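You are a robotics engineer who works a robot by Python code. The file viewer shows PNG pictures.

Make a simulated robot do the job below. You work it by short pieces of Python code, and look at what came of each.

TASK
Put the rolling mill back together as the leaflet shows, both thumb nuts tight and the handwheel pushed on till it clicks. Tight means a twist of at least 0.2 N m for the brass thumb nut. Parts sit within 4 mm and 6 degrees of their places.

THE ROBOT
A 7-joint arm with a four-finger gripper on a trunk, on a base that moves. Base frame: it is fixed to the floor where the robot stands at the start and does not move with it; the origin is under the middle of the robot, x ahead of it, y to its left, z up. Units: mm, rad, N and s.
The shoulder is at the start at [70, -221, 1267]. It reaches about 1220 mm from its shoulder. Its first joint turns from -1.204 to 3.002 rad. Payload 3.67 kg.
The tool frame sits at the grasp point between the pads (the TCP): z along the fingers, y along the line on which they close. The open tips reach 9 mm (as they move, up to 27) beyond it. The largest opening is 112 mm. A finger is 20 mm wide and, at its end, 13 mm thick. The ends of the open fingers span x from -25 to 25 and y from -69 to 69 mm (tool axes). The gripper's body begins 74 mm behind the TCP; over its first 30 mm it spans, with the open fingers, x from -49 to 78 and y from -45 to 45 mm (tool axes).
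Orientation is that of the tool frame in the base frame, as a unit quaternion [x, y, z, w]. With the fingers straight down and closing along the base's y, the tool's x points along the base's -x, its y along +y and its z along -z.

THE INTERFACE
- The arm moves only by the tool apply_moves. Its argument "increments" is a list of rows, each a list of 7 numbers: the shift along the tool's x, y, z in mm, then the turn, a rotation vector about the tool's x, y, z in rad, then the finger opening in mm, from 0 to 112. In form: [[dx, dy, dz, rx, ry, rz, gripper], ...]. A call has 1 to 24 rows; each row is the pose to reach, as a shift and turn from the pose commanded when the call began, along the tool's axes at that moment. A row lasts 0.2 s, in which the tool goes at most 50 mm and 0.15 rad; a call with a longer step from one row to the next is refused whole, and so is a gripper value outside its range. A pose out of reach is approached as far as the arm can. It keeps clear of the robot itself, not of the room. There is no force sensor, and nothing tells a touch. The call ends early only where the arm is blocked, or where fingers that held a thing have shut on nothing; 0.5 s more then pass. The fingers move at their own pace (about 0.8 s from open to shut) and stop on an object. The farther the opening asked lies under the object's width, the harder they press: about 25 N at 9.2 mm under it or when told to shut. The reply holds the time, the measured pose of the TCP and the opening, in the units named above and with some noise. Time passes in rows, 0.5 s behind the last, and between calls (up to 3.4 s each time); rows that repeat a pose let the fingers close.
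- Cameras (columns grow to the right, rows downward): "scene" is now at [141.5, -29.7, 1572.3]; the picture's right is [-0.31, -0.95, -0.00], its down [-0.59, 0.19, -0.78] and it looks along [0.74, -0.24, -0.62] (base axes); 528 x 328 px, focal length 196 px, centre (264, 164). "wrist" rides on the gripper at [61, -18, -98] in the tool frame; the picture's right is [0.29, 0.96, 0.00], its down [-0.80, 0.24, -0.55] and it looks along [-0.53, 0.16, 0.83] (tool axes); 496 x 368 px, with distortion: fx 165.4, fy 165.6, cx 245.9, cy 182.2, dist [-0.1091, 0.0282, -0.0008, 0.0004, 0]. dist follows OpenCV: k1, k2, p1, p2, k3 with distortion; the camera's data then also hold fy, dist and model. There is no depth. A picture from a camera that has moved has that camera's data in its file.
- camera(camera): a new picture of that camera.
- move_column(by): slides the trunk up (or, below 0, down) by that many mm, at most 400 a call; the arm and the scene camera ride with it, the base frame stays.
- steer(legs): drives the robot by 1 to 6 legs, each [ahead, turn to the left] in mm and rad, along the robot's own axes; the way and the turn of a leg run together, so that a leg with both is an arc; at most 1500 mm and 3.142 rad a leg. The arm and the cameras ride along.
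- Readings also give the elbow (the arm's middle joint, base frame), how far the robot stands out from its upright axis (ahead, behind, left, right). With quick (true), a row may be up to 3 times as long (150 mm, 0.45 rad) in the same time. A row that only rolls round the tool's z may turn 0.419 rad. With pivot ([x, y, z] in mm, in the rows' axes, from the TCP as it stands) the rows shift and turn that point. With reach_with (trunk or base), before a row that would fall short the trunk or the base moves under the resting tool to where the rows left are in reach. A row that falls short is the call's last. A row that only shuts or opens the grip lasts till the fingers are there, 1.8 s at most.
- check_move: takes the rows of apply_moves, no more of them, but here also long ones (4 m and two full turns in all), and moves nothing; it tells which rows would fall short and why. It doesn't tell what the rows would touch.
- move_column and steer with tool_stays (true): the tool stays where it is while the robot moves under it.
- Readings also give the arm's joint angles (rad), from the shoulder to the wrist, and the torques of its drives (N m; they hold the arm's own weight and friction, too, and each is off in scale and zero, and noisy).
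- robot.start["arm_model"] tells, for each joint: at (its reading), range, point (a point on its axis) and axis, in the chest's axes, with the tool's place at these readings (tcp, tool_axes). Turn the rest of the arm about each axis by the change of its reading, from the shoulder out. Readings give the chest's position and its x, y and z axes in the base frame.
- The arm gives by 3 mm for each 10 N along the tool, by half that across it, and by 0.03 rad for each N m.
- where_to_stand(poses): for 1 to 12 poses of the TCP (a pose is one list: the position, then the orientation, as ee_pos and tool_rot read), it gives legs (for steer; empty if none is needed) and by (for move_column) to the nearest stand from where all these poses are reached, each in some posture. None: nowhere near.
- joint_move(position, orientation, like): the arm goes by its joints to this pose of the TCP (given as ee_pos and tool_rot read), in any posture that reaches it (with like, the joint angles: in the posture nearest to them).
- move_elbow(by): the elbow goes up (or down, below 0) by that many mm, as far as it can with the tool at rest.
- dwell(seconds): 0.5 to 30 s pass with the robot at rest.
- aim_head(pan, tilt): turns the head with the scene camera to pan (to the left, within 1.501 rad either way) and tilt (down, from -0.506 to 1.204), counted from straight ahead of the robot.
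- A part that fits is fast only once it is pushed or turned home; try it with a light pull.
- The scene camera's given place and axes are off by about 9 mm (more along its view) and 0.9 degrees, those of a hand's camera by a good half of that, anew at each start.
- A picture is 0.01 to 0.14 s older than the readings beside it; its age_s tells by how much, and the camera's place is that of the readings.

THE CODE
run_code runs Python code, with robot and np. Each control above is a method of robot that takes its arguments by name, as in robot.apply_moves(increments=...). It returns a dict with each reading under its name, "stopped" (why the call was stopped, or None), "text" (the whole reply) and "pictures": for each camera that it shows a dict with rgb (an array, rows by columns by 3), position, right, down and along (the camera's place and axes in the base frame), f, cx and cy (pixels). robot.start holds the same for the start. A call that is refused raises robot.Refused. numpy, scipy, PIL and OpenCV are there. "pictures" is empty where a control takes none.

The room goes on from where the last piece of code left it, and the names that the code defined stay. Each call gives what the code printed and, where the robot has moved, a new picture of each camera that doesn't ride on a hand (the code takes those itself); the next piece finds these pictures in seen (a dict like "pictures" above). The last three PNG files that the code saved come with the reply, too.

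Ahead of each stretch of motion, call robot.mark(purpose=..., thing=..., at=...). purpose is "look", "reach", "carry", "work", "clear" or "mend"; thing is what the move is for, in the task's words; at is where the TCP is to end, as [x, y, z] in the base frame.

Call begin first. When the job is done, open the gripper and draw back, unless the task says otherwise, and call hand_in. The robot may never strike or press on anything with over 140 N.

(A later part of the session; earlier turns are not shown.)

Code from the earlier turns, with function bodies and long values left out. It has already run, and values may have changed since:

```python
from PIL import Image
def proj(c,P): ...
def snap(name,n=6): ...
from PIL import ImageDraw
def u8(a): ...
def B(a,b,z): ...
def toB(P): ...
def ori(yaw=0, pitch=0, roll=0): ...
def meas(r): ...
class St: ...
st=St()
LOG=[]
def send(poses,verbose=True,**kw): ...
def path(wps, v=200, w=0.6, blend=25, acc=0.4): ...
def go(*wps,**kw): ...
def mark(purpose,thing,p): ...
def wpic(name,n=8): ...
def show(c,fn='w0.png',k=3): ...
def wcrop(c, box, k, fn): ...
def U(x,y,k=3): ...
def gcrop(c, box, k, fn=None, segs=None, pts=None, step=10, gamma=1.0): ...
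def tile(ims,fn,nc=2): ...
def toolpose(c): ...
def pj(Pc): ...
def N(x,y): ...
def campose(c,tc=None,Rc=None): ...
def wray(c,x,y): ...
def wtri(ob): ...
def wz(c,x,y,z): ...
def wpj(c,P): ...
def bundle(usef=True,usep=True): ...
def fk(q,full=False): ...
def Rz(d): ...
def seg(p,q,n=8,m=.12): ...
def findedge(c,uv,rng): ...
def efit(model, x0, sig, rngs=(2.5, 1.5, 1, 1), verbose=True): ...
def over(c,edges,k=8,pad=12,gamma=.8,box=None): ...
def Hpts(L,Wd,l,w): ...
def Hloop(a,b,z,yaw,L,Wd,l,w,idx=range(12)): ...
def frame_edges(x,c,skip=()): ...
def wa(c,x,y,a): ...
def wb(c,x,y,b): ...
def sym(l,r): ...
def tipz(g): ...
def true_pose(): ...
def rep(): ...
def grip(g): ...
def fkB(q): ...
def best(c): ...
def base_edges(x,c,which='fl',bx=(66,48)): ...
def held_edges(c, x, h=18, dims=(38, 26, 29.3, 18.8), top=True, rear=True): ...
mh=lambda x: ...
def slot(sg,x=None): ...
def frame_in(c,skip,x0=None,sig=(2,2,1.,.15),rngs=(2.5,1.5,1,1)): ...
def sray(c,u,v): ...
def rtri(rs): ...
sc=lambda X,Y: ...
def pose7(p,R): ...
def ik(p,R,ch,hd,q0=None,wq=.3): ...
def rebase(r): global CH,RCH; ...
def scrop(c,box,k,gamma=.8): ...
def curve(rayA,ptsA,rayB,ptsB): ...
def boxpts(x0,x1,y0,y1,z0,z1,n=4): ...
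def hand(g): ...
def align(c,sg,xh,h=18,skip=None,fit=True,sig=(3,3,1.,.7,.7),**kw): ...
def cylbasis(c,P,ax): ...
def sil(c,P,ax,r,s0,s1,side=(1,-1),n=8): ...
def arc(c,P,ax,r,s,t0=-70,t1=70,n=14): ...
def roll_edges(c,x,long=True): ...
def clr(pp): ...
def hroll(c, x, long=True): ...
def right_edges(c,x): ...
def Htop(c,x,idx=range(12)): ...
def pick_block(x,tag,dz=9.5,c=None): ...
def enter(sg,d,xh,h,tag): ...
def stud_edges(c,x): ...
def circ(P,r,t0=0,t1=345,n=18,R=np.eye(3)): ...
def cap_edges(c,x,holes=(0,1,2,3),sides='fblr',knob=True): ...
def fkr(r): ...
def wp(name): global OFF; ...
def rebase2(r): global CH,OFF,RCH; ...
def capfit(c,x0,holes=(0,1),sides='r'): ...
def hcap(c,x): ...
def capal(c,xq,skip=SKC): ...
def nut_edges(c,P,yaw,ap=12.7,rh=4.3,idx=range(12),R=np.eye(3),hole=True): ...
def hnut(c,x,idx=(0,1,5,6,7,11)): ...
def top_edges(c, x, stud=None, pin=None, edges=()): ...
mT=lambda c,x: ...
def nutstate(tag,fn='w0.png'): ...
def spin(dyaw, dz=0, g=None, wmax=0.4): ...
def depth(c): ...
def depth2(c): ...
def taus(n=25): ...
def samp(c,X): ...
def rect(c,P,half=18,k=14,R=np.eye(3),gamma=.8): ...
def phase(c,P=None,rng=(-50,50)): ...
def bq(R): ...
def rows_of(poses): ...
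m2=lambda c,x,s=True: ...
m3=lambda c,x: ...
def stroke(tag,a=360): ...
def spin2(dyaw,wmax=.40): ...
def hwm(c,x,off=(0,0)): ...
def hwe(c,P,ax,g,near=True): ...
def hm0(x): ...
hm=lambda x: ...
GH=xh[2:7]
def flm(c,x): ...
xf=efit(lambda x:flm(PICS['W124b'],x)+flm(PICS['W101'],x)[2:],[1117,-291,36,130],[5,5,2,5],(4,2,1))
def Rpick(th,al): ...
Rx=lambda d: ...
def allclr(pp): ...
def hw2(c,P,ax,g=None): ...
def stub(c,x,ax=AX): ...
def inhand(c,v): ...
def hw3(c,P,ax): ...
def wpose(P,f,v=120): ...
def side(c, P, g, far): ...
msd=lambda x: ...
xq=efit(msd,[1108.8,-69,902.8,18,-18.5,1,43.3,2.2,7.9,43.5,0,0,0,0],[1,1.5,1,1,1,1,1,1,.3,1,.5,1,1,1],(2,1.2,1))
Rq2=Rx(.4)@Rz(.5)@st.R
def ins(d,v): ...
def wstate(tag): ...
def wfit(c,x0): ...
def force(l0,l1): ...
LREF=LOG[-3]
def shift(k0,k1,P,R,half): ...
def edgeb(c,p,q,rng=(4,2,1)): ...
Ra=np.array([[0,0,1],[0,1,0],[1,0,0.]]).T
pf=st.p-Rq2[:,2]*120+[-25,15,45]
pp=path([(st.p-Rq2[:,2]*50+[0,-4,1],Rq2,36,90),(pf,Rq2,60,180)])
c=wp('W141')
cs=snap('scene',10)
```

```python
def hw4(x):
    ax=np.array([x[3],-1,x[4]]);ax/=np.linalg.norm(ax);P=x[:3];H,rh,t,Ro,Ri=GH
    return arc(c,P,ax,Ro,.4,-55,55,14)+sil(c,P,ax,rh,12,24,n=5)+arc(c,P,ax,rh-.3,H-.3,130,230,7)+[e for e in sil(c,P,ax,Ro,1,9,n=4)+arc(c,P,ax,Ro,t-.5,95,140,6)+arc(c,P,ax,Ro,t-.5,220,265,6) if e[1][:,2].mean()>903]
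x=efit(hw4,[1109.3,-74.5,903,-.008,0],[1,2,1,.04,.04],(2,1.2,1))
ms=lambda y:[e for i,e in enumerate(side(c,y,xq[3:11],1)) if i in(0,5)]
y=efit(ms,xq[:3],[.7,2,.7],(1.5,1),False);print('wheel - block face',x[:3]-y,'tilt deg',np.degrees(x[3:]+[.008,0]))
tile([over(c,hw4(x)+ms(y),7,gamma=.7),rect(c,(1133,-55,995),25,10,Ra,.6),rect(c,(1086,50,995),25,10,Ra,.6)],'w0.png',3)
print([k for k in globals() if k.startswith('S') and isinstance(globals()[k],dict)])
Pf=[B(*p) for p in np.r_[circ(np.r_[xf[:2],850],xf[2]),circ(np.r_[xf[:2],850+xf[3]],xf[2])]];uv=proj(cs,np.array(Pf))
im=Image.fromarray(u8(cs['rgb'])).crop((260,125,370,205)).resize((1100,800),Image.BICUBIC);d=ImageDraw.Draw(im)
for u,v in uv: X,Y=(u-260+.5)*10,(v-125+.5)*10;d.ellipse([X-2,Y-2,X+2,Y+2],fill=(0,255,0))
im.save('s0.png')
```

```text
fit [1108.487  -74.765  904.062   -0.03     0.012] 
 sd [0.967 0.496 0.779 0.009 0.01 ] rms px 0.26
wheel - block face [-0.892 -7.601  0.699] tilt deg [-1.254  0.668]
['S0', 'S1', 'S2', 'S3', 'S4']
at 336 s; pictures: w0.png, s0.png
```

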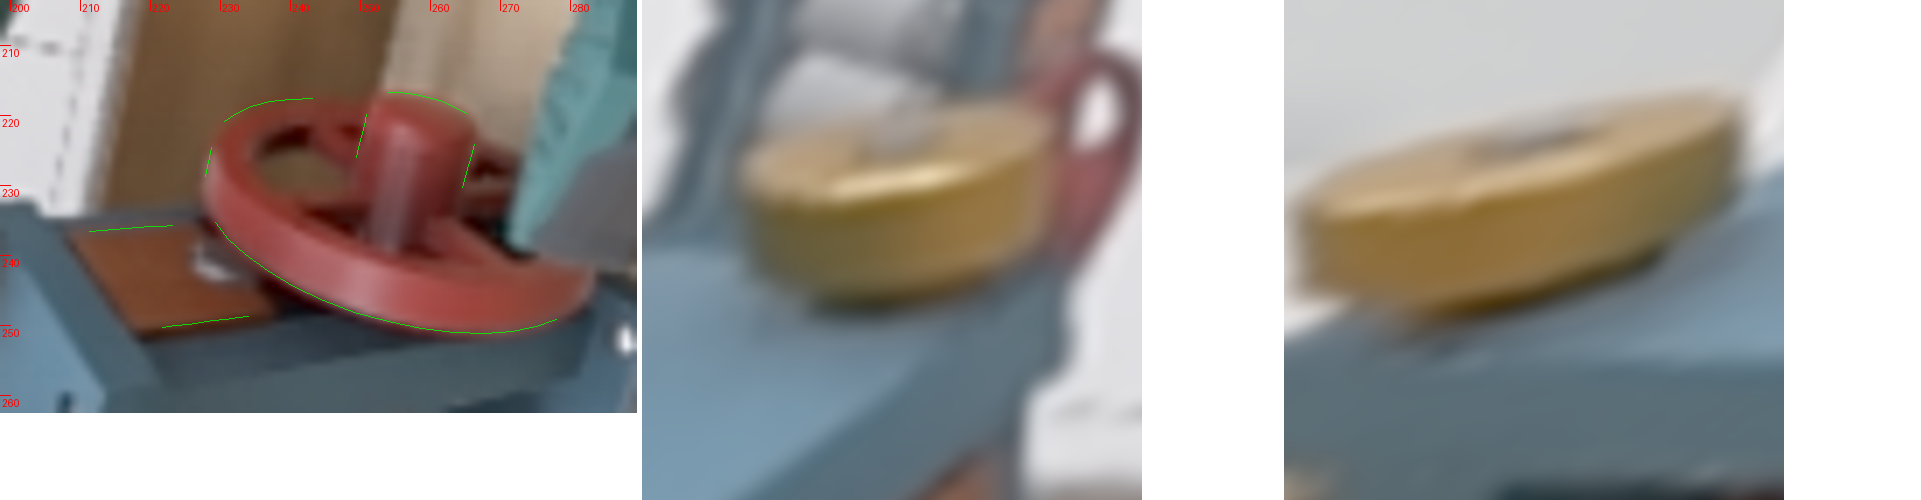

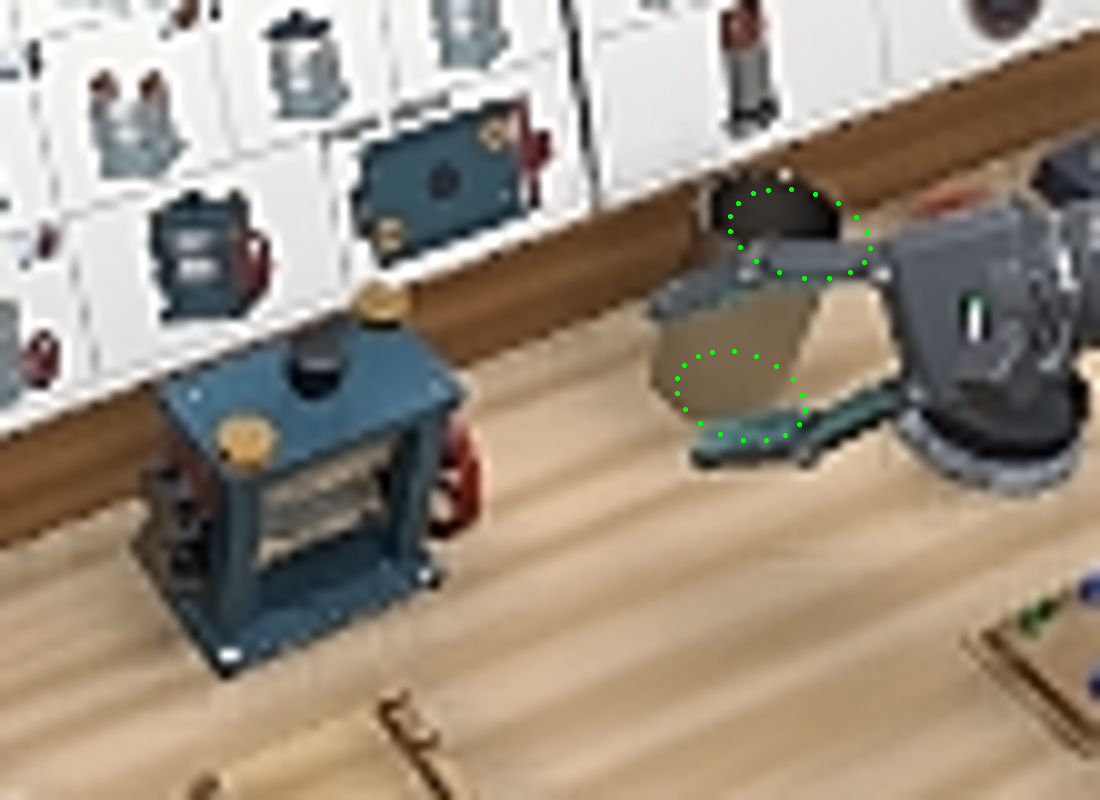

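Request:
hand_in()

```text
Handed in.
```

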